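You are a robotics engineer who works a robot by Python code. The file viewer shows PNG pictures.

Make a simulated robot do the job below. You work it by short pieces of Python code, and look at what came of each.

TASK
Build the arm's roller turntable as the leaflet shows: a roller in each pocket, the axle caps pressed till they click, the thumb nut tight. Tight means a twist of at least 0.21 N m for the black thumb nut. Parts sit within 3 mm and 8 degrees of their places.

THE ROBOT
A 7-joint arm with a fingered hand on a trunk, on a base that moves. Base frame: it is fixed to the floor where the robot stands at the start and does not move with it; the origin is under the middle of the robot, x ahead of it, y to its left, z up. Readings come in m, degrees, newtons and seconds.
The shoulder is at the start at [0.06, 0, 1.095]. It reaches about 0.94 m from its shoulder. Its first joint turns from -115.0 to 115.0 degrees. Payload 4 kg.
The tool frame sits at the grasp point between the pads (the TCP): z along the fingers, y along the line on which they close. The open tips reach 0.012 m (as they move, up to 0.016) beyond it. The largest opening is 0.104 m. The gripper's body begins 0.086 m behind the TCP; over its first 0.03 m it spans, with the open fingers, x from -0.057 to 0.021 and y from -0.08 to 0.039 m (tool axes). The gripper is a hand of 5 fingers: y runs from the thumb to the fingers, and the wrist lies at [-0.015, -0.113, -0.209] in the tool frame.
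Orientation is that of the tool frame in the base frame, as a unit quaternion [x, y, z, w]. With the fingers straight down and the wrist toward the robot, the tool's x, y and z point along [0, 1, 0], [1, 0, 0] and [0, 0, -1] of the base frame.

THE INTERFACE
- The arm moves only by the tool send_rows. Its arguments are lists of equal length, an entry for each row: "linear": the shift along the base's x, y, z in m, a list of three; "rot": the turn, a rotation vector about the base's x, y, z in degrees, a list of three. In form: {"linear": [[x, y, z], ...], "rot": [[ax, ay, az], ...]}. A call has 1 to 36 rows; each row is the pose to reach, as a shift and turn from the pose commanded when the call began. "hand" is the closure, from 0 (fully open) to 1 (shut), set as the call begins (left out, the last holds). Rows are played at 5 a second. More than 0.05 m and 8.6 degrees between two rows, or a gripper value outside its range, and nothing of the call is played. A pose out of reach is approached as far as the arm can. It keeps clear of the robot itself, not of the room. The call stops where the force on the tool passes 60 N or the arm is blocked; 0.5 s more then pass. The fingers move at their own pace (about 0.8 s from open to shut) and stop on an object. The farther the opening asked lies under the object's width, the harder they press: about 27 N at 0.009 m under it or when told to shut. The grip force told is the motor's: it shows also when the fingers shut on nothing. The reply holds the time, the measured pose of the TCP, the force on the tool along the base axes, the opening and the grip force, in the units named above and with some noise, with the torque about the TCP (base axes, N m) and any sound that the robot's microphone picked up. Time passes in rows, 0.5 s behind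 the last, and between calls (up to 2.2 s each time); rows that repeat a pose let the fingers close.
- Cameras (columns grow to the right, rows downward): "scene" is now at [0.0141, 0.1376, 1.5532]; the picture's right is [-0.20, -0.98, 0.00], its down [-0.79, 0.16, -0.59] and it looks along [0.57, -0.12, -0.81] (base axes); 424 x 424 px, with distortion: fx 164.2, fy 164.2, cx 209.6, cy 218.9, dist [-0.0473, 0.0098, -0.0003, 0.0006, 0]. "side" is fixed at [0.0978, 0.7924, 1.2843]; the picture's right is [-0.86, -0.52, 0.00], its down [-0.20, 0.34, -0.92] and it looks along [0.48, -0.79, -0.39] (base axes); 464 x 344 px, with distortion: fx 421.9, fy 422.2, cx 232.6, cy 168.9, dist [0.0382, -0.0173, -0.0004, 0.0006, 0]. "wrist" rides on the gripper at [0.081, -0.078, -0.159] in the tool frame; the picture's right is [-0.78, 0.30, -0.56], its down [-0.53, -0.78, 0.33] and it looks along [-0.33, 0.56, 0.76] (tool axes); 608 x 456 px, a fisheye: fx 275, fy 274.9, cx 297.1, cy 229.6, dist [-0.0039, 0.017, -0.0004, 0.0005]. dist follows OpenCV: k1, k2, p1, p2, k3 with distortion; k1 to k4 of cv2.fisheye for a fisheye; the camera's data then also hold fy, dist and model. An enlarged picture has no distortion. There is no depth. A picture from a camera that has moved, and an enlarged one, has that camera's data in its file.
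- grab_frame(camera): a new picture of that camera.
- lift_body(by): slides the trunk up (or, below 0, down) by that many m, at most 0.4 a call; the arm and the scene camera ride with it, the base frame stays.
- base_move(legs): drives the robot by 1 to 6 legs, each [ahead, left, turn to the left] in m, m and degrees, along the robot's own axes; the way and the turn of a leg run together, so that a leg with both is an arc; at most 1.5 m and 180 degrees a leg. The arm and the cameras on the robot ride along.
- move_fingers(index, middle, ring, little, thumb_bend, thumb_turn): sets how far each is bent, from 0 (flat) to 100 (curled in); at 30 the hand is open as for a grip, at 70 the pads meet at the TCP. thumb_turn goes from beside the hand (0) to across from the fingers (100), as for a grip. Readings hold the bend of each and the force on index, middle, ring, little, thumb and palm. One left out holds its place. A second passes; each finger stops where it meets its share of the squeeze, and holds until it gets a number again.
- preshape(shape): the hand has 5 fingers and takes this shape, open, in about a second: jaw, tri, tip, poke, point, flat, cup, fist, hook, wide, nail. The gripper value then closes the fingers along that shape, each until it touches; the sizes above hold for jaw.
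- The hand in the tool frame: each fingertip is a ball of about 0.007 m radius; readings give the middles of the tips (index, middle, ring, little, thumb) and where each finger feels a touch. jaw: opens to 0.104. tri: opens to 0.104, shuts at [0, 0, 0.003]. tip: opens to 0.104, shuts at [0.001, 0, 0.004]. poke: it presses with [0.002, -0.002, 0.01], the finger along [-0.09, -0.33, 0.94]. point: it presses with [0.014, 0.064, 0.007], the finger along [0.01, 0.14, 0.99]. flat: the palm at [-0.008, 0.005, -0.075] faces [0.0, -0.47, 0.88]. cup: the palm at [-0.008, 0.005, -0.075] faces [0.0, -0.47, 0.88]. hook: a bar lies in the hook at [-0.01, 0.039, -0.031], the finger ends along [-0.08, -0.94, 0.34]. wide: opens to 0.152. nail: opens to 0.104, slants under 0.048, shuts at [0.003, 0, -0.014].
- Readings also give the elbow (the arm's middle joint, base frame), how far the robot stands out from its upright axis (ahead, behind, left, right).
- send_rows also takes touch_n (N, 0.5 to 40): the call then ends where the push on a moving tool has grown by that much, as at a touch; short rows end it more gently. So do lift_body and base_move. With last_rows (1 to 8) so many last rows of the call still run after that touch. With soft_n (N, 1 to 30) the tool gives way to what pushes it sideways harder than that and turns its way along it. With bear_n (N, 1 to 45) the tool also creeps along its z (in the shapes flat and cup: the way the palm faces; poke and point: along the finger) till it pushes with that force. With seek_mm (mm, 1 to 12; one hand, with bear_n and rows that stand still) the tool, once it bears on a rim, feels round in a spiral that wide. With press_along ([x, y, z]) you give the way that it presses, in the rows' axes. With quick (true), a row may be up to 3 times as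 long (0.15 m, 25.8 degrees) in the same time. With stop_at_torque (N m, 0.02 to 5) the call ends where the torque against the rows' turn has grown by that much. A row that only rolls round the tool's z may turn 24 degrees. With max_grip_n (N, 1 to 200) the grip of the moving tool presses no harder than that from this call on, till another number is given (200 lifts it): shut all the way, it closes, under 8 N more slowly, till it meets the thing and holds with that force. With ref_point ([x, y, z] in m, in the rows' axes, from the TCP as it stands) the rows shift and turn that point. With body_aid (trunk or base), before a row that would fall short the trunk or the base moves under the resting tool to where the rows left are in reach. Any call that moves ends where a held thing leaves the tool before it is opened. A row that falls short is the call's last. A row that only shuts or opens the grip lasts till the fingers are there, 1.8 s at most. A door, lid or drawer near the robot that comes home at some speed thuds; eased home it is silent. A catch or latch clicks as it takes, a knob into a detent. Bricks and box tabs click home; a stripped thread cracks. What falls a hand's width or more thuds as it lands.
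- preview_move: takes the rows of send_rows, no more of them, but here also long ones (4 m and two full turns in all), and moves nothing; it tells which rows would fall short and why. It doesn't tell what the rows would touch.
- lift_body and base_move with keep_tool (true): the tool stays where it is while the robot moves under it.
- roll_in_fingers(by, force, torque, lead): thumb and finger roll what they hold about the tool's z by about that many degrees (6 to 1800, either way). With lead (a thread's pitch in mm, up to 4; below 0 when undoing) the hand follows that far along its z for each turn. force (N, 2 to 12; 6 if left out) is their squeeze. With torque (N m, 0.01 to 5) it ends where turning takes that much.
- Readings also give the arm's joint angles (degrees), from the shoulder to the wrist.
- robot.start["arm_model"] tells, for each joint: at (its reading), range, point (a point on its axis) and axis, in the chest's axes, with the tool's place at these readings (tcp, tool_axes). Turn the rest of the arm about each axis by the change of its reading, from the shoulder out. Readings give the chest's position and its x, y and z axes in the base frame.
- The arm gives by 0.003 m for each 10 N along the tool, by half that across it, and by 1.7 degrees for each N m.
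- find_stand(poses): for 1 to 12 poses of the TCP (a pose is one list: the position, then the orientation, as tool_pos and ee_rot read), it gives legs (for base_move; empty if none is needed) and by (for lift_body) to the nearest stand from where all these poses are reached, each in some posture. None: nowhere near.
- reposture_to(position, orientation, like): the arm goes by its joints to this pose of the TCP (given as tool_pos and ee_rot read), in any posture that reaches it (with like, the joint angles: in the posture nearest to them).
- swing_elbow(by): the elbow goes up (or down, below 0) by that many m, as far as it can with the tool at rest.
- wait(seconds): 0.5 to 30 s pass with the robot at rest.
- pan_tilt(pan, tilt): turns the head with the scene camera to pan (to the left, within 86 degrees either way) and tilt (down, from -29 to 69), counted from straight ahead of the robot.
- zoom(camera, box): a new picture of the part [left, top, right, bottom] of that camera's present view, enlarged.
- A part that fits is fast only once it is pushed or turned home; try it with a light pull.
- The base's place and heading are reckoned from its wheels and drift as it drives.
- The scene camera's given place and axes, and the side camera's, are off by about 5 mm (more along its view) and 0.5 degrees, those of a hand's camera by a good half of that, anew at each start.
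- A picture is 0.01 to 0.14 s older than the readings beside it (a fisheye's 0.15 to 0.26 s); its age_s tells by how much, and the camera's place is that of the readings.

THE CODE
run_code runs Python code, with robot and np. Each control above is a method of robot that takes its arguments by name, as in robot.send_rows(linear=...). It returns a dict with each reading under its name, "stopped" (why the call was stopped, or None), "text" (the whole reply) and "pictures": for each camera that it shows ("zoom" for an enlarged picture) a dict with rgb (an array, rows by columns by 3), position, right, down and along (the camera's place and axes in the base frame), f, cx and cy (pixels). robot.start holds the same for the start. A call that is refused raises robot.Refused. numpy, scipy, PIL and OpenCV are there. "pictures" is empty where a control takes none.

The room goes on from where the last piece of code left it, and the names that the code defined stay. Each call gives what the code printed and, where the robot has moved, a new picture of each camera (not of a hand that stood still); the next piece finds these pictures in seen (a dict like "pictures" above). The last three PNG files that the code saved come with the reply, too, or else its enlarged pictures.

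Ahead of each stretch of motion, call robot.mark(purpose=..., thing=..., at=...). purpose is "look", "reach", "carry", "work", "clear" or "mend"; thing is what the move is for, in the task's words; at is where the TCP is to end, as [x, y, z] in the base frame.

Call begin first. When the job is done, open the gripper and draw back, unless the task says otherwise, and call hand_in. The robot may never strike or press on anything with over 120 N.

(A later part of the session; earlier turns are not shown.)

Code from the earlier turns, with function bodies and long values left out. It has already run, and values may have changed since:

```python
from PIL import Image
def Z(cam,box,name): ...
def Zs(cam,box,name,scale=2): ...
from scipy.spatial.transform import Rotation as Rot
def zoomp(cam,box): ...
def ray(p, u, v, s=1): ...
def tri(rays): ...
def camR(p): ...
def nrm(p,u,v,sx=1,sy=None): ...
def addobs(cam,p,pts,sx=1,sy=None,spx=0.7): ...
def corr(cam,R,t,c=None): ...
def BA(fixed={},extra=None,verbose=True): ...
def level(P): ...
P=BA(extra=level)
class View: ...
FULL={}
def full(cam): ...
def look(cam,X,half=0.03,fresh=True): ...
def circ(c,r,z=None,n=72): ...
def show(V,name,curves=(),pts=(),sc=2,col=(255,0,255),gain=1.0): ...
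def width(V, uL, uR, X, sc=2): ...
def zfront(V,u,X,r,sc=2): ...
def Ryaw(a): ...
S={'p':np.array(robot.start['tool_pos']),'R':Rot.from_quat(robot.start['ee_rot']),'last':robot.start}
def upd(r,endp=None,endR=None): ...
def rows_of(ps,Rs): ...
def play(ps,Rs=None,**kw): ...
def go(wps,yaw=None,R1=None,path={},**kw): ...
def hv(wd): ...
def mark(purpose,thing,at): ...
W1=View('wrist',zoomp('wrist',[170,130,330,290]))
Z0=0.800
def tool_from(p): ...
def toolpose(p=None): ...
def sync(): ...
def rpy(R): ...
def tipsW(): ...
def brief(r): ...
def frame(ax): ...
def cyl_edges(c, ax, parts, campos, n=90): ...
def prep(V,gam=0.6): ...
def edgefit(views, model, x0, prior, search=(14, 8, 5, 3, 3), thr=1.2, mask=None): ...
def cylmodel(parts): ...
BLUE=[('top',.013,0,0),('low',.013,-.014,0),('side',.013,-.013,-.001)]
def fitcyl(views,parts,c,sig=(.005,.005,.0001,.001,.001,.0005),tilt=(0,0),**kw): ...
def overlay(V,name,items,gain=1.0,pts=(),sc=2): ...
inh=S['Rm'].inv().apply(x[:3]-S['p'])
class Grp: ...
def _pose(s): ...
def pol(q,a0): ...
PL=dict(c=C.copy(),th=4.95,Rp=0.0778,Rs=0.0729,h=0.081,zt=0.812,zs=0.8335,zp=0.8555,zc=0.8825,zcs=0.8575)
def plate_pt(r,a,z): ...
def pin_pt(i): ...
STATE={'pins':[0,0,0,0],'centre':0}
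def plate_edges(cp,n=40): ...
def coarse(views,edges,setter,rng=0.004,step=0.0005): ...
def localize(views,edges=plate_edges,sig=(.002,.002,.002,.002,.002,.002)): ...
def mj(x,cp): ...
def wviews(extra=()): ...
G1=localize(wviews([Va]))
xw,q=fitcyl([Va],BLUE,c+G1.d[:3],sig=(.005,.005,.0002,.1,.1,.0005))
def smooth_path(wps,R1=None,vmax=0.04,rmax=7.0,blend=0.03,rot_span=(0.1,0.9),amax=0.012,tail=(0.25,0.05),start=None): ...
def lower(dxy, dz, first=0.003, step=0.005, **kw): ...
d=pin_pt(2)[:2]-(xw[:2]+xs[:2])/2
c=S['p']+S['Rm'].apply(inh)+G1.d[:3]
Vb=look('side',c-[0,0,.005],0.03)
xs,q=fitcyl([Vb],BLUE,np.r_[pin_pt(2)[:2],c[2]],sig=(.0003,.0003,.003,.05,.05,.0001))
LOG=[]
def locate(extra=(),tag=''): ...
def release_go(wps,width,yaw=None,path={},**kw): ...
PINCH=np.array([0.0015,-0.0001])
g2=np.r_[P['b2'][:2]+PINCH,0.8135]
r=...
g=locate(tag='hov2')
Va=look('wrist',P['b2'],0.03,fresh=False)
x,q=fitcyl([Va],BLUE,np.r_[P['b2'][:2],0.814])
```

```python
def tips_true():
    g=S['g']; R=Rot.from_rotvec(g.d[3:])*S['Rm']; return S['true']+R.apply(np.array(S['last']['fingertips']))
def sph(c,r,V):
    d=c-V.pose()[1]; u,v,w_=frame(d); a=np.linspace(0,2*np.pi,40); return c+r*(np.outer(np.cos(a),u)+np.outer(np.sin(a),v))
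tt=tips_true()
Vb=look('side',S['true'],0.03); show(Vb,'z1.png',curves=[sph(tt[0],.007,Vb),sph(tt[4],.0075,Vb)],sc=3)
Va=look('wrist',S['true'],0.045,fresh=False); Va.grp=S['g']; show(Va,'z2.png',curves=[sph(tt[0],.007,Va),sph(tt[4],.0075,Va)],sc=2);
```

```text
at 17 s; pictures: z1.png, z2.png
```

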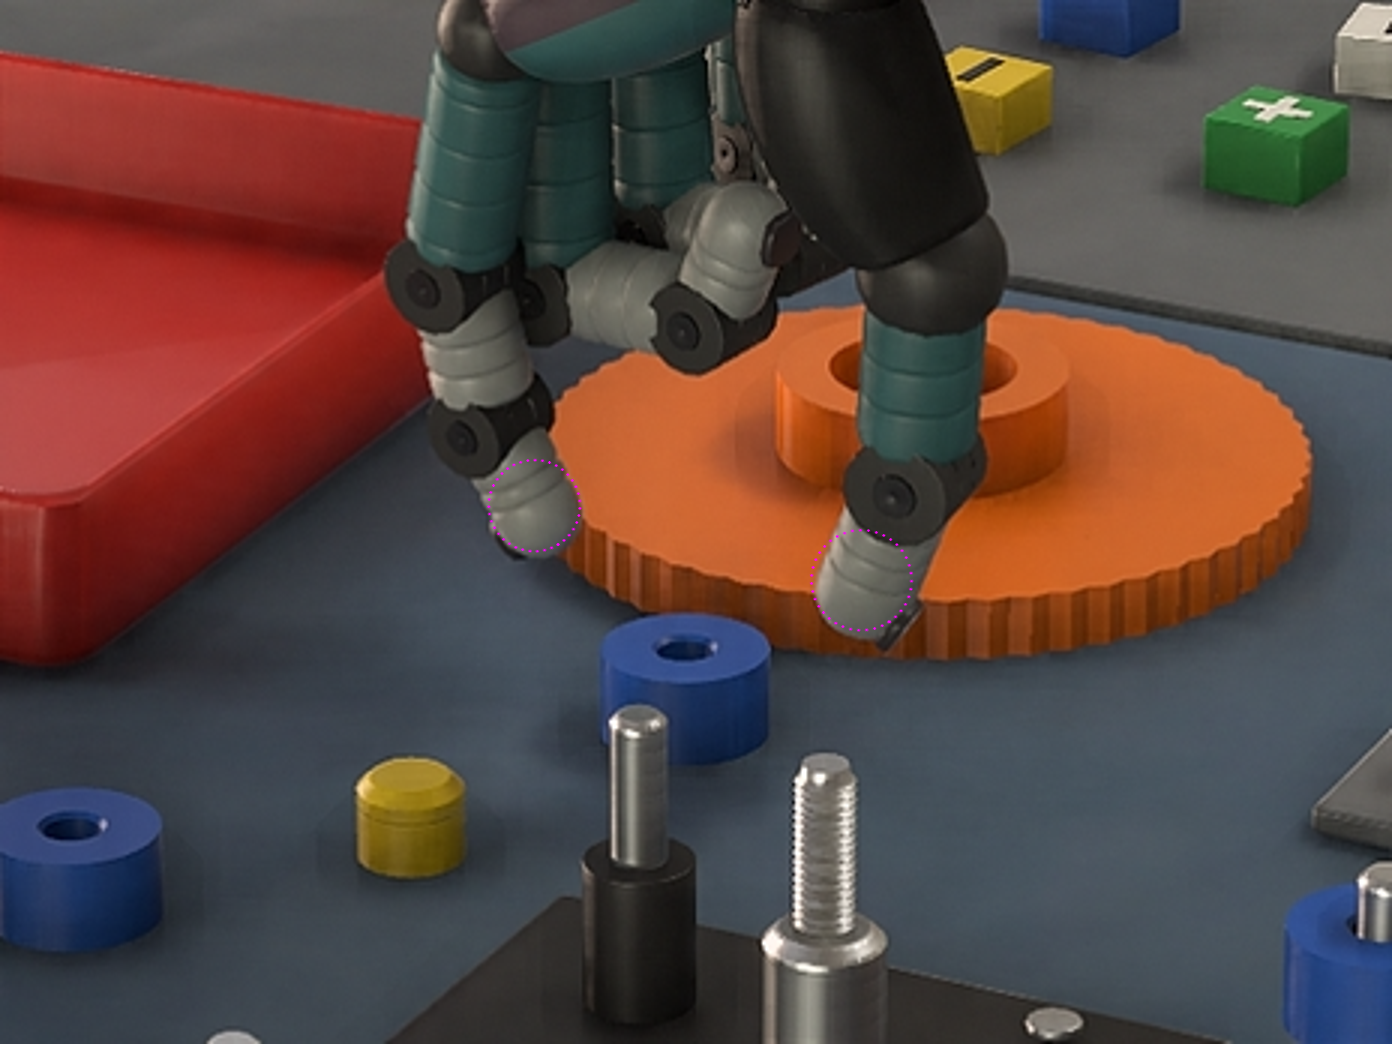

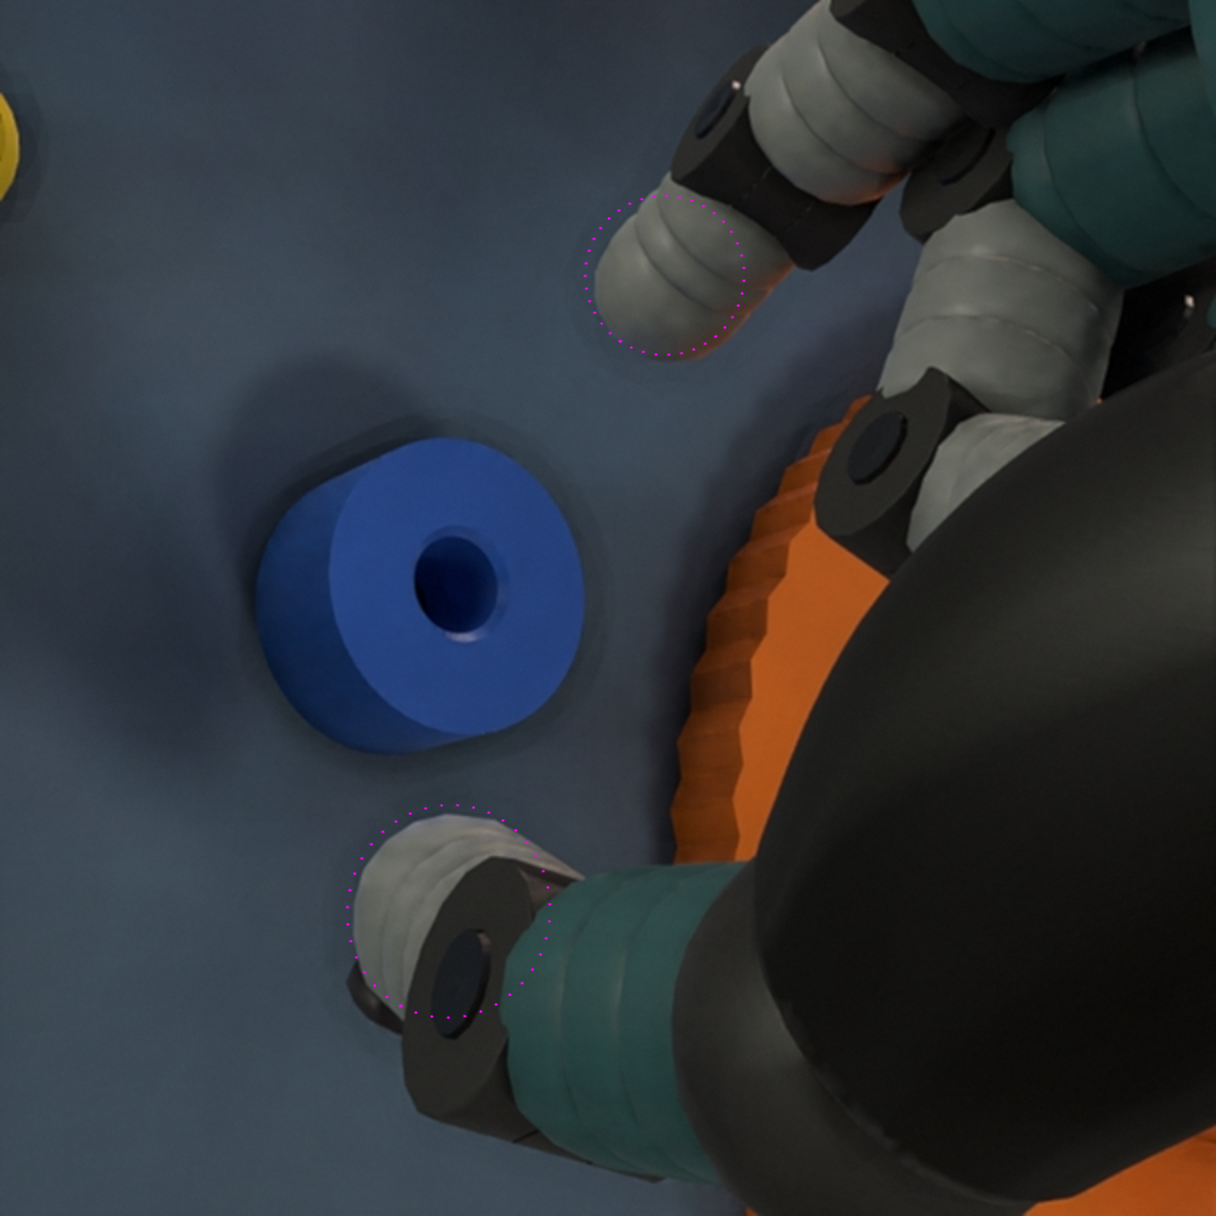

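```python
DREAD=np.array([-0.0015,-0.0002,0.0008])
def here(vision=True):
    p=np.array(S['last']['tool_pos'])+DREAD
    if vision: p[:2]=S['true'][:2]
    S['p']=p; return p
PIN_T=np.array([-0.0008,-0.0013,0])  # the pinched part's middle in the tool frame
def tcp_for(c,z,yaw=0): return np.r_[(np.r_[c[:2],0]-Ryaw(yaw).apply(PIN_T))[:2],z]
def descend(tgt,**kw):
    p0=S['p']; dz=p0[2]-tgt[2]
    return go([np.r_[tgt[:2],p0[2]-dz*0.4],tgt],path=dict(vmax=0.012,amax=0.007,blend=0.005,tail=(0.2,)),**kw)
def grip_go(wps,force,yaw=None,path={},**kw):
    ps,Rs=smooth_path(wps,None if yaw is None else Ryaw(yaw),**path)
    return play([S['p']]+ps,[S['R']]+Rs,hand=1.0,max_grip_n=force,**kw)
def over_pin(i,parts,inh,st=-1):
    STATE['pins'][i]=st
    sync(); c=S['p']+DREAD+S['Rm'].apply(inh)
    Va=look('wrist',c-[0,0,.015],0.035,fresh=False); Vb=look('side',c-[0,0,.015],0.03)
    g=locate([Va],tag='pin%d'%i); c=S['true']+S['Rm'].apply(inh)
    xw,q=fitcyl([Va],parts,c,sig=(.003,.003,.002,.1,.1,.00003)); print('wrist',xw*1000,q,'in hand',S['Rm'].inv().apply(xw[:3]-S['true'])*1000)
    xs,q=fitcyl([Vb],parts,xw[:3],tilt=xw[3:5],sig=(.0007,.0007,.003,.005,.005,.0001)); print('side ',xs*1000,q,'pin',pin_pt(i)*1000)
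    a=show(Va,None,curves=[plate_edges(Va.pose()[1])[0],cylmodel(parts)(xw,Va.pose()[1])[0]],gain=1.4,sc=1)
    b=show(Vb,None,curves=[plate_edges(Vb.pose()[1])[0],cylmodel(parts)(xs,Vb.pose()[1])[0]],gain=1.4,sc=2)
    side_by_side([a,b],'z1.png')
    return xw,xs
def side_by_side(ims,name):
    H=max(i.shape[0] for i in ims); Image.fromarray(np.hstack([np.pad(i,((0,H-i.shape[0]),(0,4),(0,0))) for i in ims])).save(name)
BLUE=[('top',.01294,0,0),('low',.01294,-.014,0),('side',.01294,-.013,-.001)]
here(); tgt=tcp_for(x,0.8138); mark('reach','blue roller',tgt)
r=descend(tgt); brief(r); print(tgt,here(False))
tgt=tcp_for(pin_pt(3),0.8745); mark('carry','blue roller',tgt-[0,0,.0265])
r=grip_go([np.r_[S['p'][:2],0.885],np.r_[tgt[:2],0.888],tgt],10,path=dict(vmax=0.03,amax=0.008,blend=0.03)); brief(r)
xw,xs=over_pin(3,BLUE,PIN_T+[0,0,-.0002])
```

```text
stopped=None time_s=18.3 tool_pos=[0.6596, -0.1009, 0.813] ft_force=[0.1, -0.2, 0.2] moment=[0.0, 0.0, -0.03] gripper_width=0.0452 gripper_force=0.1 finger forces=[0.1, 0.0, 0.1, 0.1, 0.1, 0.0] joint angles=[21.2, 54.8, 11.1, 87.9, 33.7, 2.7, -50.9] tips [0.0003, 0.0287, 0.0038] [0.0001, -0.0297, 0.003]
[ 0.6577 -0.1009  0.8138] [ 0.6581 -0.1011  0.8138]
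stopped=None time_s=22.7 tool_pos=[0.6048, 0.0002, 0.8741] ft_force=[-0.2, 0.1, 0.6] moment=[-0.02, 0.05, 0.0] gripper_width=0.0227 gripper_force=9.9 finger forces=[8.3, 0.0, 0.1, 0.1, 8.4, 0.1] joint angles=[4.5, 39.4, 3.2, 104.2, 36.2, -0.6, -39.0] tips [-0.0002, 0.0153, 0.0043] [-0.0002, -0.0194, 0.0032]
  extra {'touch': [[0.0, 0.0122, 0.004], None, None, None, [-0.0005, -0.0129, 0.0031]]}
loc d [-1.61 -0.81  0.11] [-0.19 -0.08  0.03] (388, 456, 0.34)
pin3 true [603.0302   0.591  874.1084] true-read [-1.77  0.39  0.01] rpy [-0.36  0.15 -0.02]
wrist [602.5831  -0.776  874.2029   4.6381  -0.9634   0.0002] (129, 139, 0.14) in hand [-1.3676 -0.4464 -0.0887]
side  [602.4615  -0.8912 874.6333   4.9933   6.8304  -0.2504] (132, 152, 0.2) pin [600.3841  -0.5308 856.0604]
at 23 s; pictures: scene, wrist, side, z1.png
```

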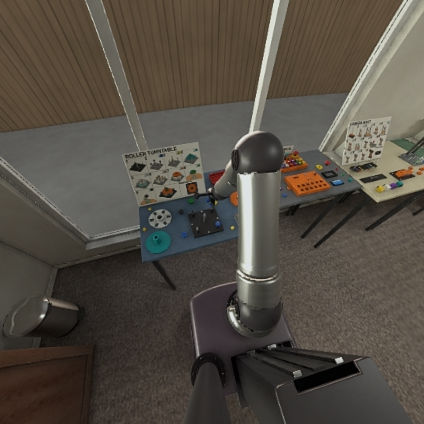

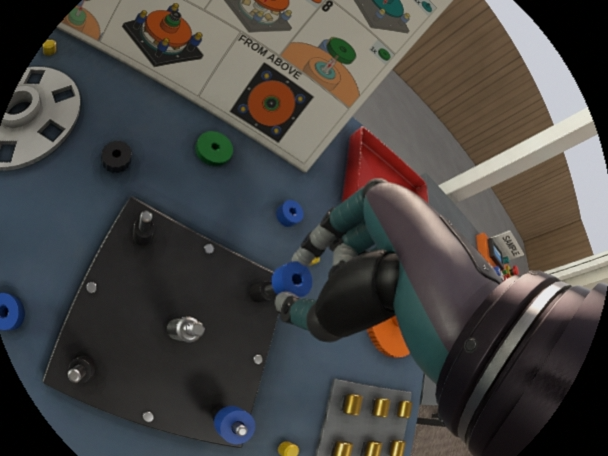

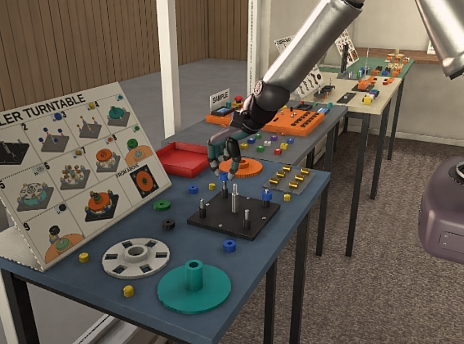

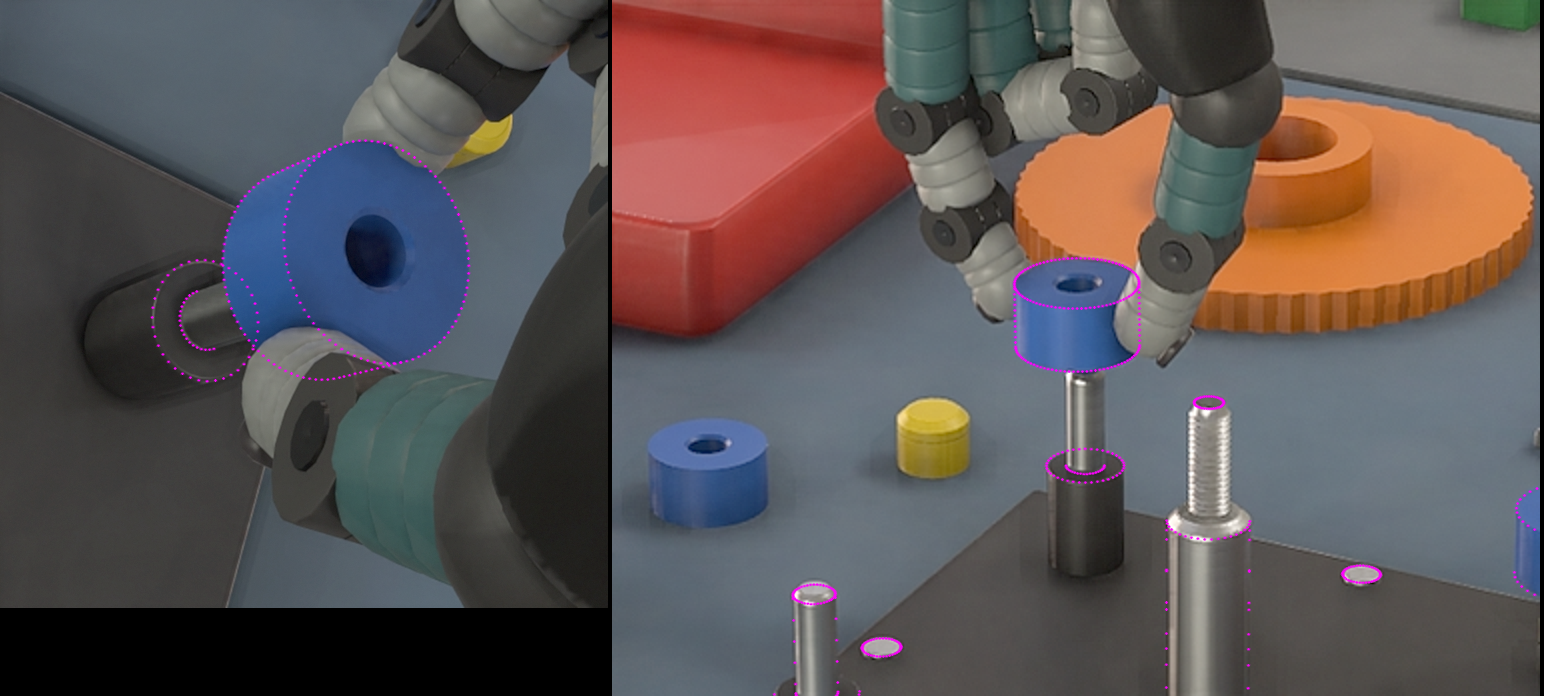

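```python
def seat_check(i,parts,z,name='z1.png'):
    c=np.r_[pin_pt(i)[:2],z]; Vb=look('side',c-[0,0,.005],0.03)
    xs,q=fitcyl([Vb],parts,c,sig=(.0003,.0003,.003,.05,.05,.0001)); print('seat',xs*1000,q); overlay(Vb,name,[(parts,xs)]); return xs
here(); d=pin_pt(3)[:2]-(xw[:2]+xs[:2])/2; dz=(xw[2]+xs[2])/2-0.8481
mark('carry','blue roller',S['p']+np.r_[d,-dz])
r=lower(d,dz,first=0.0015,touch_n=4); brief(r)
xs=seat_check(3,BLUE,0.8481)
```

```text
stopped=None time_s=24.4 tool_pos=[0.6032, -0.0002, 0.8482] ft_force=[0.4, 0.9, 0.7] moment=[-0.03, -0.03, -0.04] gripper_width=0.0227 gripper_force=10.2 finger forces=[9.0, 0.1, 0.1, 0.0, 8.6, 0.1] joint angles=[8.2, 42.9, 7.8, 104.4, 34.2, -4.9, -39.4] tips [-0.0003, 0.0166, 0.0041] [-0.0002, -0.0194, 0.0032]
  extra {'touch': [[0.0, 0.0115, 0.0038], None, None, None, [0.0002, -0.0134, 0.0032]]}
seat [599.9665  -0.6188 850.0186  17.9479 -10.3695  -0.0384] (136, 155, 0.26)
at 24 s; pictures: scene, wrist, side, z1.png
```

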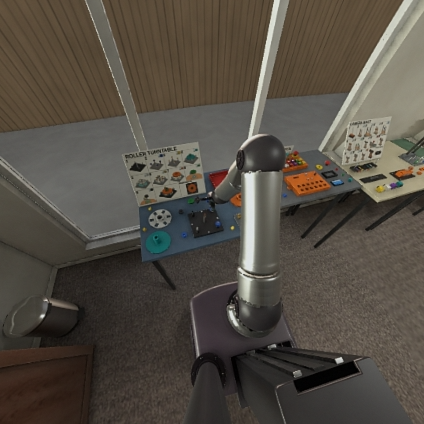

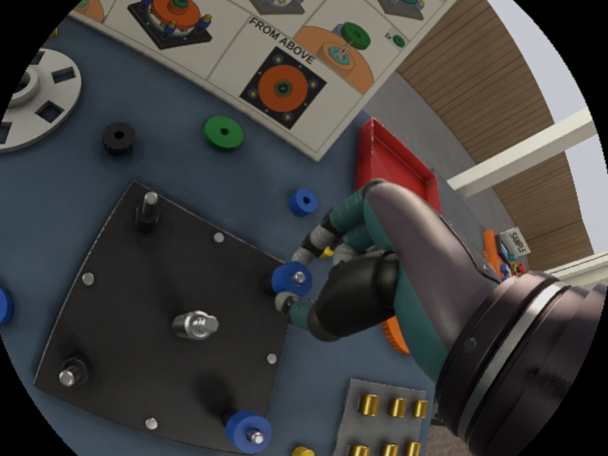

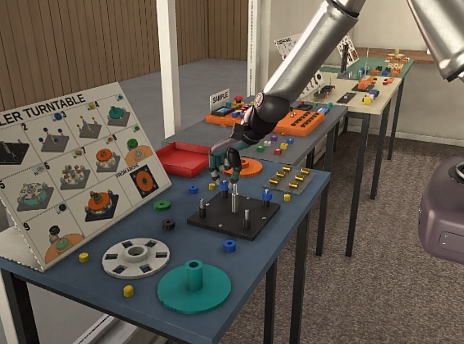

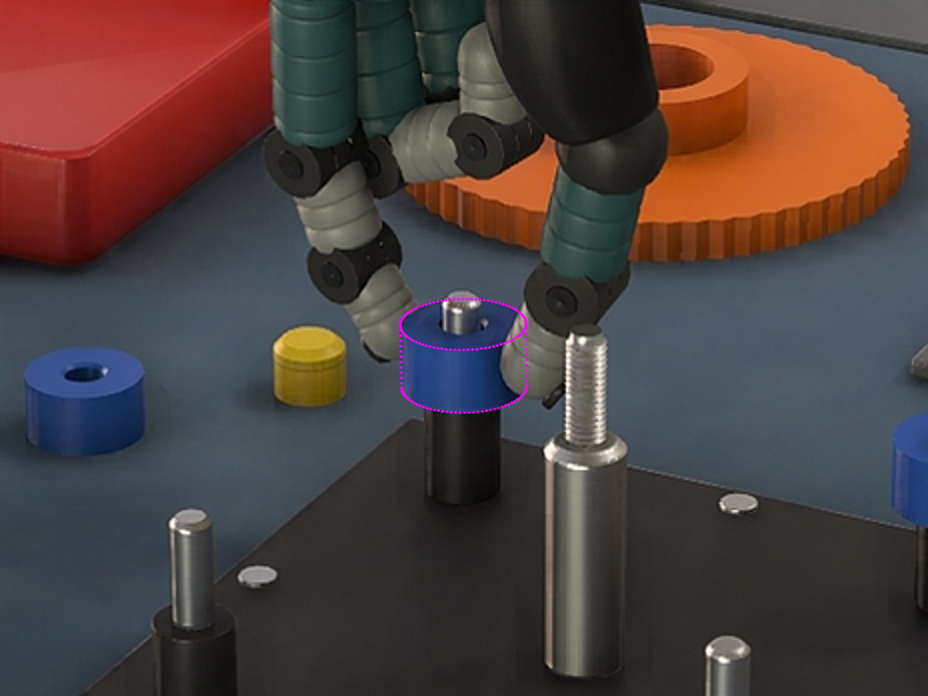

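```python
STATE['pins'][3]=1
def hover_fit(key,parts,ztop,half=0.03,name='z2.png'):
    g=locate(tag=key); Va=look('wrist',P[key],half,fresh=False); Va.grp=g
    x,q=fitcyl([Va],parts,np.r_[P[key][:2],ztop],sig=(.003,.003,.0001,.001,.001,.0003)); print(key,x*1000,q,P[key]); overlay(Va,name,[(parts,x)],sc=1); return x,q
here(False); g2=tcp_for(P['b1'],0.8338); mark('reach','blue roller',g2-[0,0,.02])
r=release_go([np.r_[S['p'][:2],0.882],np.r_[g2[:2],0.872],g2],0.044,path=dict(vmax=0.04,amax=0.01,blend=0.035)); brief(r)
x,q=hover_fit('b1',BLUE,0.814)
assert q[0]>0.8*q[1] and np.linalg.norm(x[:2]-P['b1'][:2])<0.002
here(); tgt=tcp_for(x,0.8138); mark('reach','blue roller',tgt)
r=descend(tgt); brief(r); print(tgt,here(False))
tgt=tcp_for(pin_pt(0),0.8745); mark('carry','blue roller',tgt-[0,0,.0265])
r=grip_go([np.r_[S['p'][:2],0.885],np.r_[tgt[:2],0.888],tgt],10,path=dict(vmax=0.03,amax=0.008,blend=0.03)); brief(r)
xw,xs=over_pin(0,BLUE,PIN_T+[0,0,-.0002])
```

```text
stopped=None time_s=27.6 tool_pos=[0.6999, -0.0002, 0.8321] ft_force=[0.9, 0.0, -0.4] moment=[-0.02, 0.01, -0.02] gripper_width=0.0452 gripper_force=0.1 finger forces=[0.0, 0.0, 0.1, 0.1, 0.1, 0.1] joint angles=[-3.0, 54.8, -7.1, 82.1, 41.0, 8.1, -38.1] tips [0.0007, 0.0283, 0.0035] [0.0002, -0.0298, 0.0027]
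loc d [-2.32  1.22  0.87] [-0.13  0.   -0.02] (218, 245, 0.25)
b1 true [698.8711   0.2811 833.7145] true-read [-1.03  0.48  1.61] rpy [-0.37  0.14 -0.02]
b1 [698.0536  -1.4384 813.9865  -0.0227   0.4256   0.0109] (153, 156, 0.13) [ 0.6983 -0.0013  0.8138]
stopped=None time_s=29.1 tool_pos=[0.701, -0.0006, 0.8139] ft_force=[-0.4, 0.1, -0.5] moment=[0.01, 0.01, -0.01] gripper_width=0.0452 gripper_force=0.0 finger forces=[0.0, 0.1, 0.1, 0.1, 0.1, 0.0] joint angles=[-1.3, 57.1, -4.7, 81.4, 40.7, 6.0, -39.1] tips [0.0007, 0.0283, 0.0035] [0.0002, -0.0298, 0.0027]
[ 0.6994 -0.0006  0.8138] [ 0.6995 -0.0008  0.8147]
stopped=None time_s=33.2 tool_pos=[0.5931, 0.1105, 0.8727] ft_force=[0.5, -0.1, 0.7] moment=[0.0, 0.0, -0.03] gripper_width=0.0191 gripper_force=9.9 finger forces=[9.2, 0.0, 0.1, 0.0, 9.2, 0.0] joint angles=[-25.1, 40.4, -15.8, 104.3, 41.2, 0.6, -24.7] tips [0.0001, 0.0145, 0.0036] [0.0003, -0.0202, 0.0033]
  extra {'touch': [[0.0002, 0.0113, 0.0046], None, None, None, [-0.0001, -0.0158, 0.0028]]}
loc d [-0.83 -1.17  0.13] [-0.17 -0.12  0.06] (283, 372, 0.39)
pin0 true [592.3876 110.06   874.1566] true-read [-0.71 -0.44  1.46] rpy [-0.31  0.07 -0.08]
wrist [590.8039 109.5699 873.7335  11.4479   2.6726   0.0059] (125, 145, 0.18) in hand [-0.4928 -1.581   0.4298]
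side  [590.7175 109.4095 873.7837  14.499    3.9866  -0.0082] (124, 150, 0.14) pin [590.6809 109.055  856.0604]
at 33 s; pictures: scene, wrist, side, z2.png, z1.png
```

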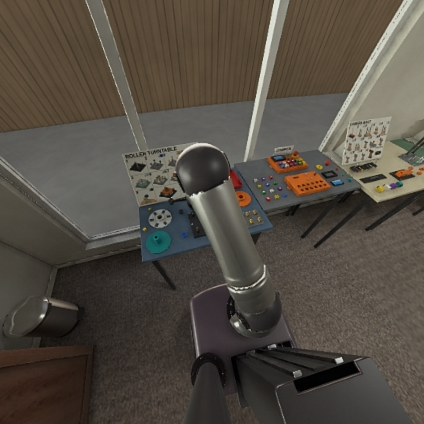

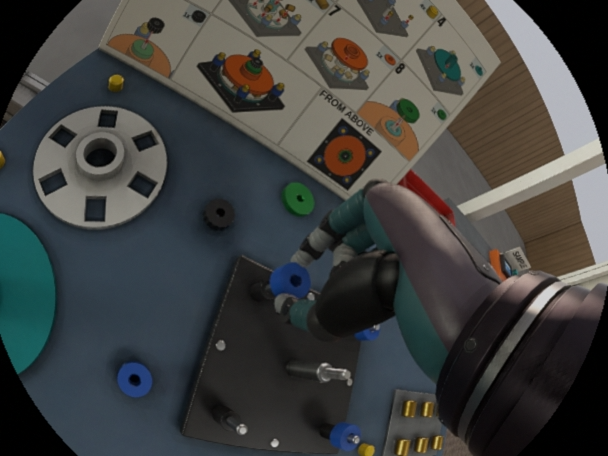

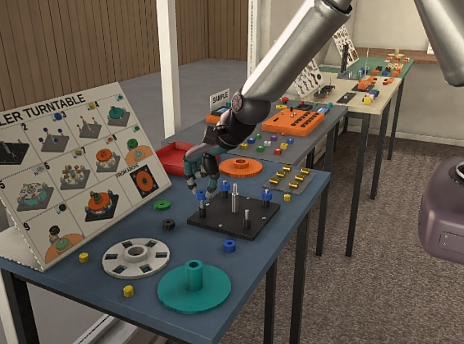

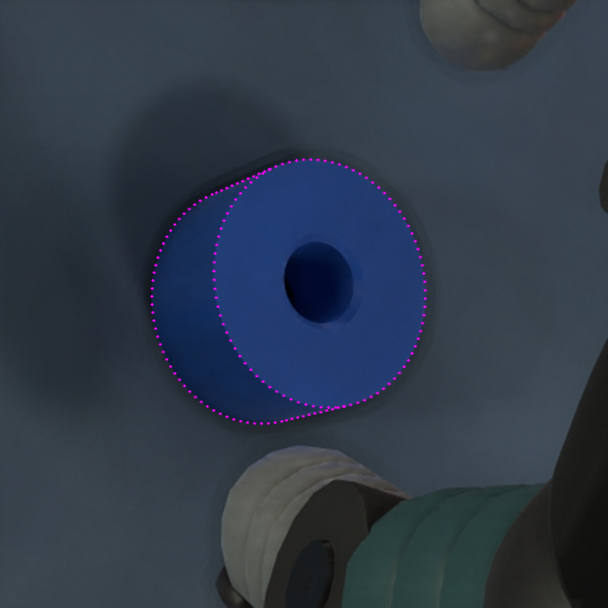

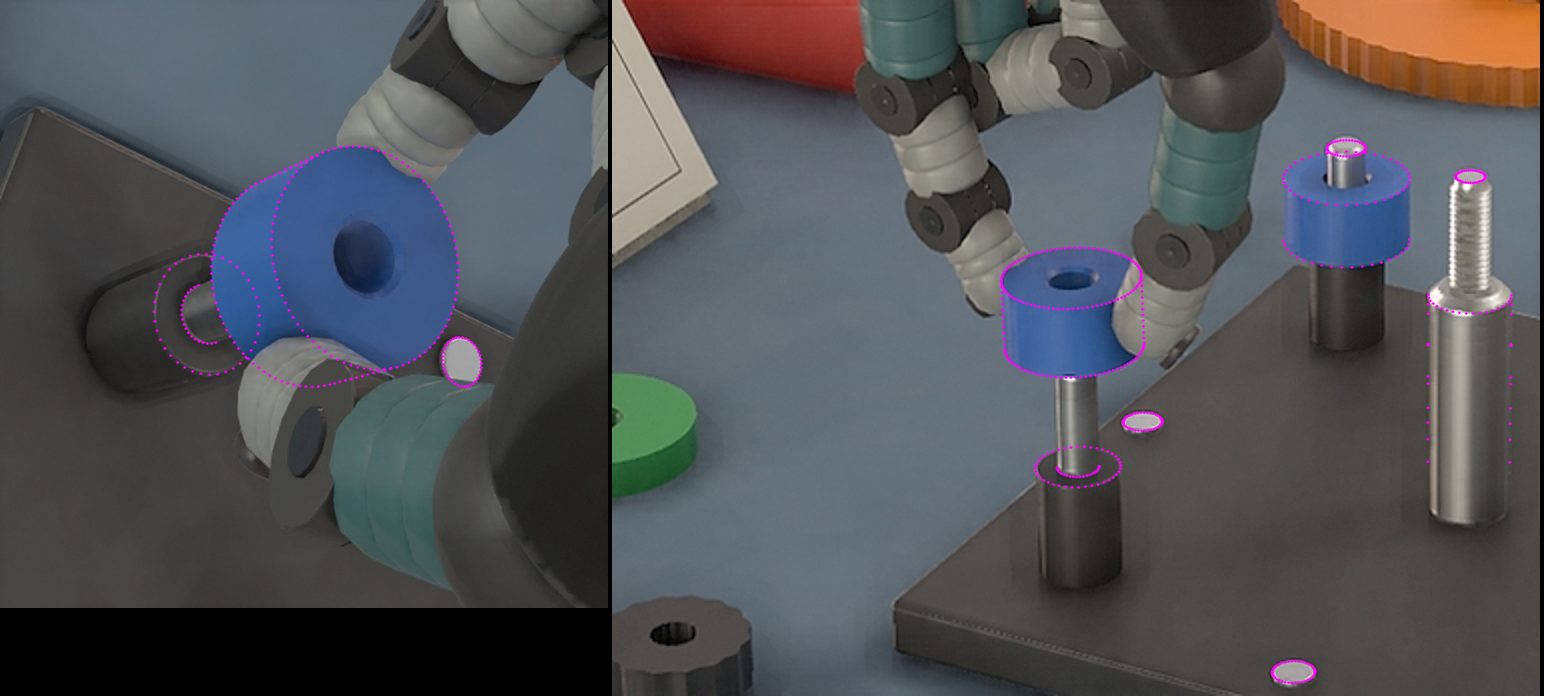

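```python
def bottom_xy(xw,xs,h):
    m=(xw+xs)/2; return m[:2]-m[3:5]*h, m[2]
here(); b,zt=bottom_xy(xw,xs,.014); d=pin_pt(0)[:2]-b; dz=zt-0.8481+0.0004
mark('carry','blue roller',S['p']+np.r_[d,-dz])
r=lower(d,dz,first=0.0015,touch_n=4); brief(r)
xs=seat_check(0,BLUE,0.8481,'z3.png')
assert xs[2]<0.851
STATE['pins'][0]=1
here(False); g2=tcp_for(P['b4'],0.8338); mark('reach','blue roller',g2-[0,0,.02])
r=release_go([np.r_[S['p'][:2],0.888],np.r_[g2[:2],0.885],g2],0.044,path=dict(vmax=0.04,amax=0.01,blend=0.035)); brief(r)
x,q=hover_fit('b4',BLUE,0.814)
assert q[0]>0.8*q[1] and np.linalg.norm(x[:2]-P['b4'][:2])<0.002
here(); tgt=tcp_for(x,0.8138); mark('reach','blue roller',tgt)
r=descend(tgt,touch_n=5); brief(r); print(tgt,here(False)); assert not r['stopped']
tgt=tcp_for(pin_pt(1),0.8745); mark('carry','blue roller',tgt-[0,0,.0265])
r=grip_go([np.r_[S['p'][:2],0.887],np.r_[tgt[:2],0.888],tgt],10,path=dict(vmax=0.03,amax=0.008,blend=0.025)); brief(r)
xw,xs=over_pin(1,BLUE,PIN_T+[0,0,-.0002])
```

```text
stopped=None time_s=35.5 tool_pos=[0.5929, 0.1094, 0.8482] ft_force=[1.6, 0.9, -0.1] moment=[0.0, -0.02, 0.01] gripper_width=0.0185 gripper_force=10.3 finger forces=[10.4, 0.0, 0.0, 0.0, 8.5, 0.0] joint angles=[-20.5, 43.2, -9.9, 104.2, 39.7, -3.8, -25.0] tips [-0.0003, 0.016, 0.0037] [0.0003, -0.0202, 0.0033]
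  extra {'touch': [[0.0, 0.0114, 0.004], None, None, None, [0.0, -0.0135, 0.0028]]}
seat [590.5247 108.9636 848.2532  16.9712  -2.5081   0.022 ] (125, 148, 0.19)
stopped=None time_s=38.8 tool_pos=[0.482, 0.1719, 0.8316] ft_force=[0.3, -0.4, 0.5] moment=[0.05, 0.0, 0.03] gripper_width=0.0448 gripper_force=0.1 finger forces=[0.0, 0.0, 0.0, 0.1, 0.1, 0.1] joint angles=[-34.4, 38.8, -8.5, 120.1, 46.4, -16.5, -19.3] tips [0.0, 0.0288, 0.0047] [-0.0002, -0.0307, 0.0033]
numpy/_core/fromnumeric.py:3860: RuntimeWarning: Mean of empty slice.
  return _methods._mean(a, axis=axis, dtype=dtype,
numpy/_core/_methods.py:144: RuntimeWarning: invalid value encountered in scalar divide
  ret = ret.dtype.type(ret / rcount)
loc d [ 4.  4. -0.] [0. 0. 0.] (0, 0, nan)
b4 true [486.284  176.095  832.9753] true-read [4.28 4.2  1.38] rpy [-0.25  0.19 -0.03]
b4 [478.6911 171.8002 813.9991  -0.0767   0.0838  -0.4156] (28, 51, 0.86) [0.48   0.1722 0.8139]
Traceback (most recent call last):
  File "code28", line 13, in <module>
    assert q[0]>0.8*q[1] and np.linalg.norm(x[:2]-P['b4'][:2])<0.002
           ^^^^^^^^^^^^^^^^^^^^^^^^^^^^^^^^^^^^^^^^^^^^^^^^^^^^^^^^^
AssertionError
at 39 s; pictures: scene, wrist, side, z3.png, z2.png
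```

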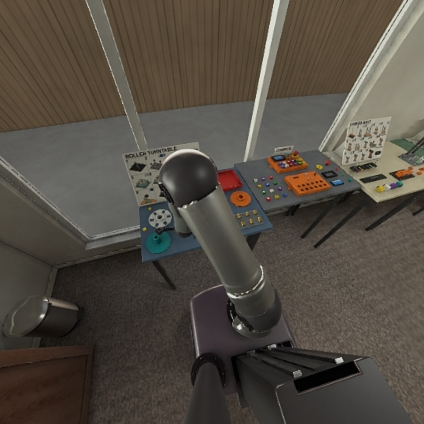

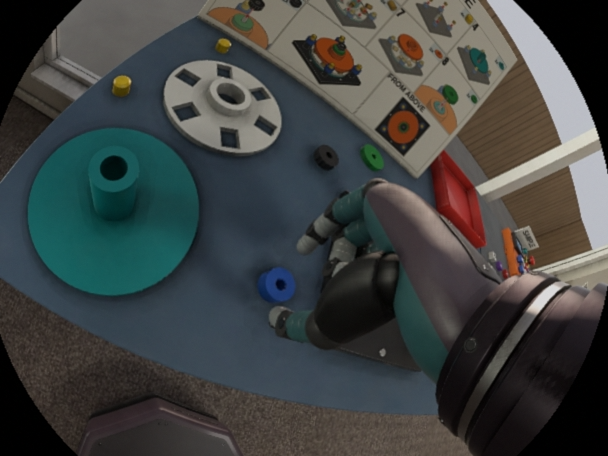

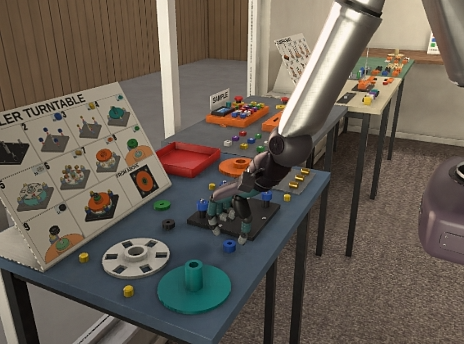

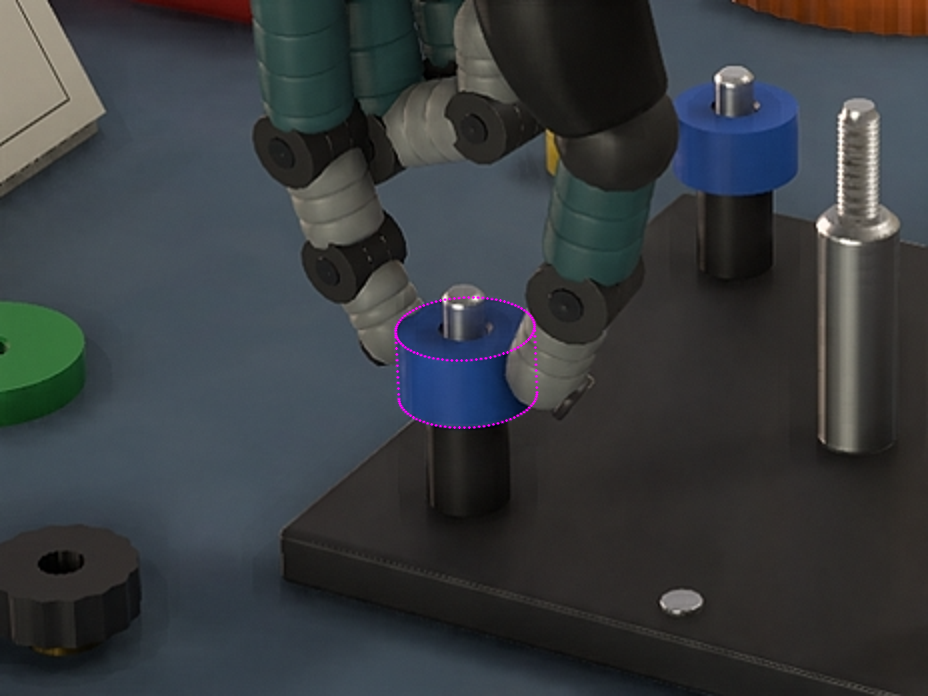

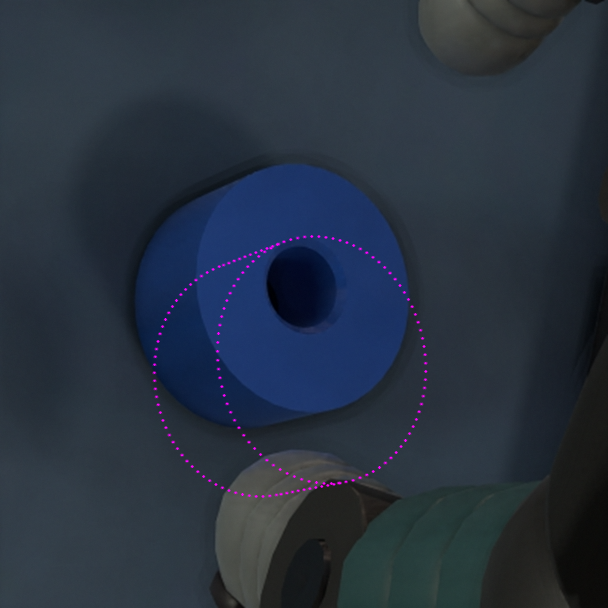

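```python
def locate_by(c,parts,half=0.03,name='z2.png',tag='',gain=1.0):
    sync(); pr=np.array(S['last']['tool_pos'])+DREAD+[0,0,0.0006]-S['p']; g=Grp(S['p']); g.d[:3]=pr; g.d[3:]=np.radians([-.14,-.06,0])
    Va=look('wrist',c-[0,0,.005],half,fresh=False); Va.grp=g; xm=np.r_[c,0,0,0]
    edges=lambda cp: cylmodel(parts)(xm,cp)
    g.d[:3]-=coarse([Va],edges,None)
    def m(x,cp): g.d[:3]=x; return edges(cp)
    x,q=edgefit([Va],m,g.d[:3].copy(),(.002,.002,.0005),search=(8,5,3,3)); g.d[:3]=x
    S['true']=S['p']+x; S['g']=g; overlay(Va,name,[(parts,xm)],sc=1,gain=gain)
    print(tag,'true',S['true']*1000,'true-read',((S['true']-S['last']['tool_pos'])*1000).round(2),q); return q
x=np.r_[P['b4'][:2],0.814]; q=locate_by(x,BLUE,tag='b4'); assert q[0]>0.8*q[1]
here(); tgt=tcp_for(x,0.8138); mark('reach','blue roller',tgt)
r=descend(tgt,touch_n=5); brief(r); print(tgt,here(False)); assert not r['stopped']
tgt=tcp_for(pin_pt(1),0.8745); mark('carry','blue roller',tgt-[0,0,.0265])
r=grip_go([np.r_[S['p'][:2],0.887],np.r_[tgt[:2],0.888],tgt],10,path=dict(vmax=0.03,amax=0.008,blend=0.025)); brief(r)
xw,xs=over_pin(1,BLUE,PIN_T+[0,0,-.0002])
```

```text
b4 true [481.1029 172.4119 834.5794] true-read [-0.9   0.51  2.98] (154, 157, 0.12)
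stopped=None time_s=40.1 tool_pos=[0.4827, 0.1725, 0.814] ft_force=[0.2, -0.4, -0.4] moment=[0.01, 0.02, 0.0] gripper_width=0.0448 gripper_force=0.1 finger forces=[0.0, 0.0, 0.1, 0.1, 0.0, 0.1] joint angles=[-32.0, 41.9, -5.5, 119.5, 43.4, -19.4, -16.7] tips [0.0, 0.0288, 0.0047] [-0.0002, -0.0307, 0.0033]
[0.4813 0.173  0.8138] [0.4812 0.1723 0.8148]
stopped=None time_s=43.6 tool_pos=[0.4843, 0.1021, 0.8731] ft_force=[0.9, 0.0, -0.5] moment=[0.04, -0.01, 0.0] gripper_width=0.0212 gripper_force=9.6 finger forces=[8.9, 0.0, 0.0, 0.1, 8.8, 0.1] joint angles=[-19.6, 29.4, -4.6, 125.3, 36.0, -12.8, -21.4] tips [0.0012, 0.0156, 0.0042] [0.0007, -0.0194, 0.0019]
  extra {'touch': [[0.0011, 0.0125, 0.0044], None, None, None, [-0.0002, -0.014, 0.0028]]}
loc d [0.23 0.21 1.36] [-0.14 -0.04 -0.06] (218, 287, 0.49)
pin1 true [483.4346 101.6194 874.8812] true-read [-0.87 -0.48  1.78] rpy [-0.35  0.08 -0.08]
wrist [482.7016 100.9116 874.9511   6.6623  -5.1242   0.0039] (124, 142, 0.16) in hand [-0.7084 -0.7328 -0.0658]
side  [482.1737 100.6945 874.3274   6.937   -3.1701  -0.0659] (133, 153, 0.13) pin [481.0952  99.3518 856.0604]
at 44 s; pictures: scene, wrist, side, z2.png, z1.png
```

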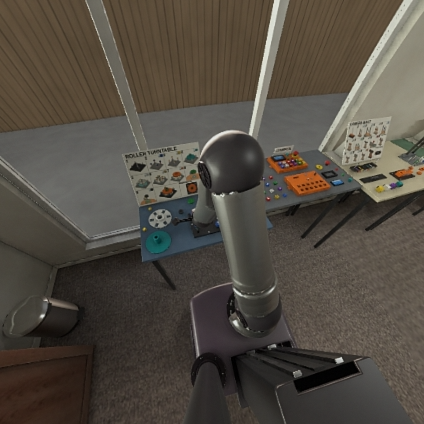

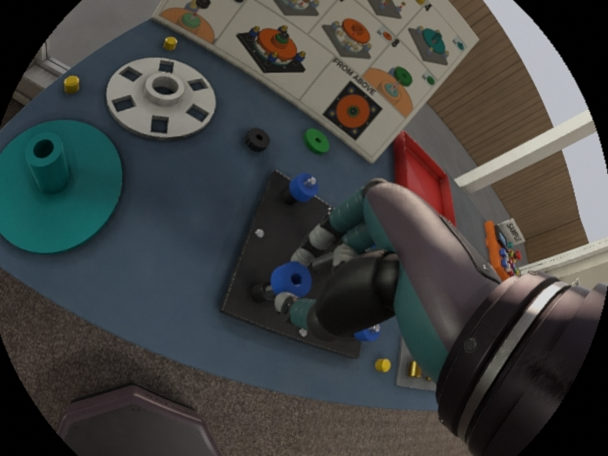

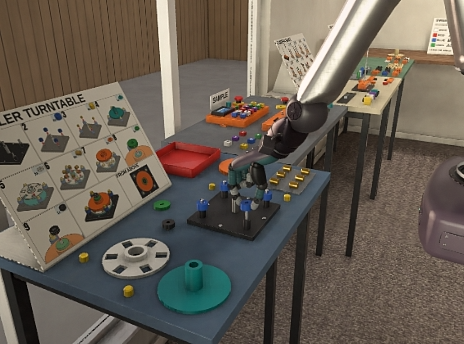

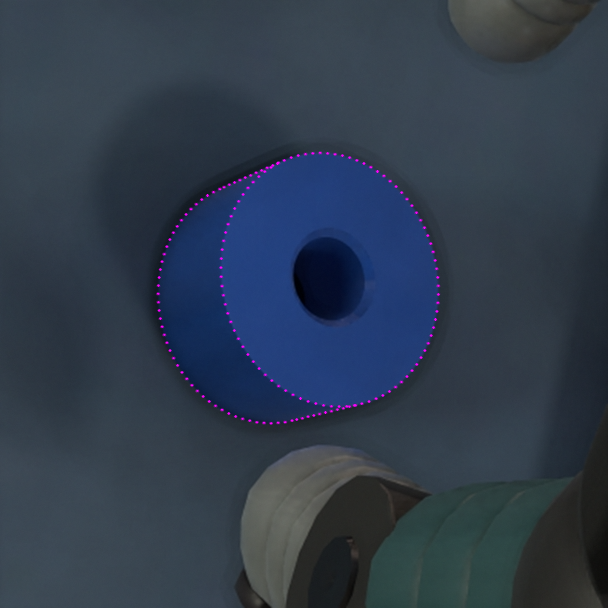

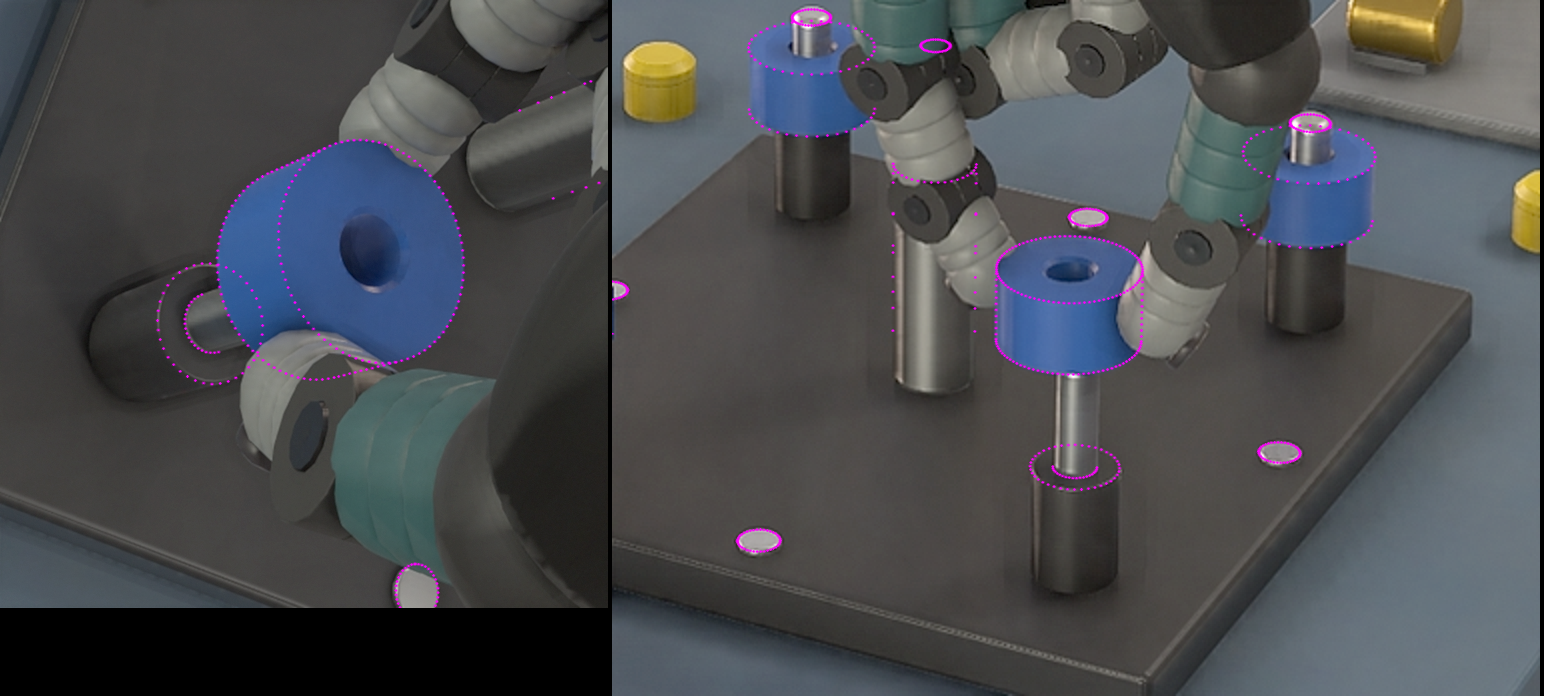

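```python
here(); b,zt=bottom_xy(xw,xs,.014); d=pin_pt(1)[:2]-b; dz=zt-0.8481+0.0002
mark('carry','blue roller',S['p']+np.r_[d,-dz])
r=lower(d,dz,first=0.0015,touch_n=4); brief(r)
xs=seat_check(1,BLUE,0.8481,'z3.png')
assert xs[2]<0.851
STATE['pins'][1]=1
# cap model from earlier views
def capmodel(x,cp): return cyl_edges(x[:3],[0,0,1],[('top',x[3],0,0),('low',x[4],-x[5],0),('low',x[4],Z0-x[2],0),('side',x[4],Z0-x[2]+.001,-x[5]-.001)],cp)
x,q=edgefit([W1,look('side',P['y1'],0.03)],capmodel,np.r_[P['y1'],.006,.008,.002],[.001]*6); print(x*1000,q)
show(W1,'z1.png',curves=[capmodel(x,W1.pose()[1])[0]],sc=2)
CAP=[('top',x[3],0,0),('low',x[4],-x[5],0),('low',x[4],Z0-x[2],0),('side',x[4],Z0-x[2]+.001,-x[5]-.001)]; HC=x[2]-Z0
here(False); g2=tcp_for(P['y4'],0.832); mark('reach','yellow axle cap',g2-[0,0,.02])
wps=[np.r_[S['p'][:2],0.89],np.r_[g2[:2],0.895],g2]; pth=dict(vmax=0.045,amax=0.012,blend=0.035)
pv=robot.preview_move(**rows_of(*smooth_path(wps,**pth)))['text']; print(pv); assert pv.startswith('every')
r=release_go(wps,0.040,path=pth); brief(r)
q=locate_by(np.r_[P['y4'][:2],Z0+HC],CAP,half=0.025,tag='y4')
```

```text
stopped=None time_s=45.7 tool_pos=[0.4821, 0.102, 0.8473] ft_force=[-0.3, -0.6, 0.0] moment=[0.02, -0.02, -0.01] gripper_width=0.0212 gripper_force=9.9 finger forces=[9.1, 0.0, 0.0, 0.0, 9.0, 0.0] joint angles=[-15.3, 34.0, 0.1, 125.2, 31.7, -17.8, -18.1] tips [0.0001, 0.0162, 0.0038] [0.0006, -0.0188, 0.0033]
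  extra {'touch': [[0.0008, 0.0124, 0.0036], None, None, None, [0.001, -0.0127, 0.0035]]}
seat [481.1924  99.3936 848.1535  10.0835   5.4635  -0.0774] (126, 151, 0.16)
[667.3546 -43.1225 813.3614   6.0593   7.9375   2.2329] (354, 403, 0.27)
every row is in reach
fingertips at the last pose, as now bent (base frame): [[0.576, 0.377, 0.826], [0.558, 0.368, 0.889], [0.556, 0.352, 0.895], [0.554, 0.34, 0.901], [0.541, 0.378, 0.827]]
stopped=None time_s=49.8 tool_pos=[0.5602, 0.3773, 0.8289] ft_force=[0.3, 0.5, -0.3] moment=[-0.02, 0.01, 0.0] gripper_width=0.0401 gripper_force=0.0 finger forces=[0.0, 0.1, 0.0, 0.0, 0.0, 0.0] joint angles=[-77.1, 73.4, -58.9, 81.4, 58.7, 26.9, 11.8] tips [0.0002, 0.0277, 0.0044] [-0.0006, -0.0274, 0.0031]
y4 true [559.101  374.7691 832.0614] true-read [-1.1  -2.53  3.16] (150, 202, 0.49)
at 50 s; pictures: scene, wrist, side, z3.png, z1.png, z2.png
```

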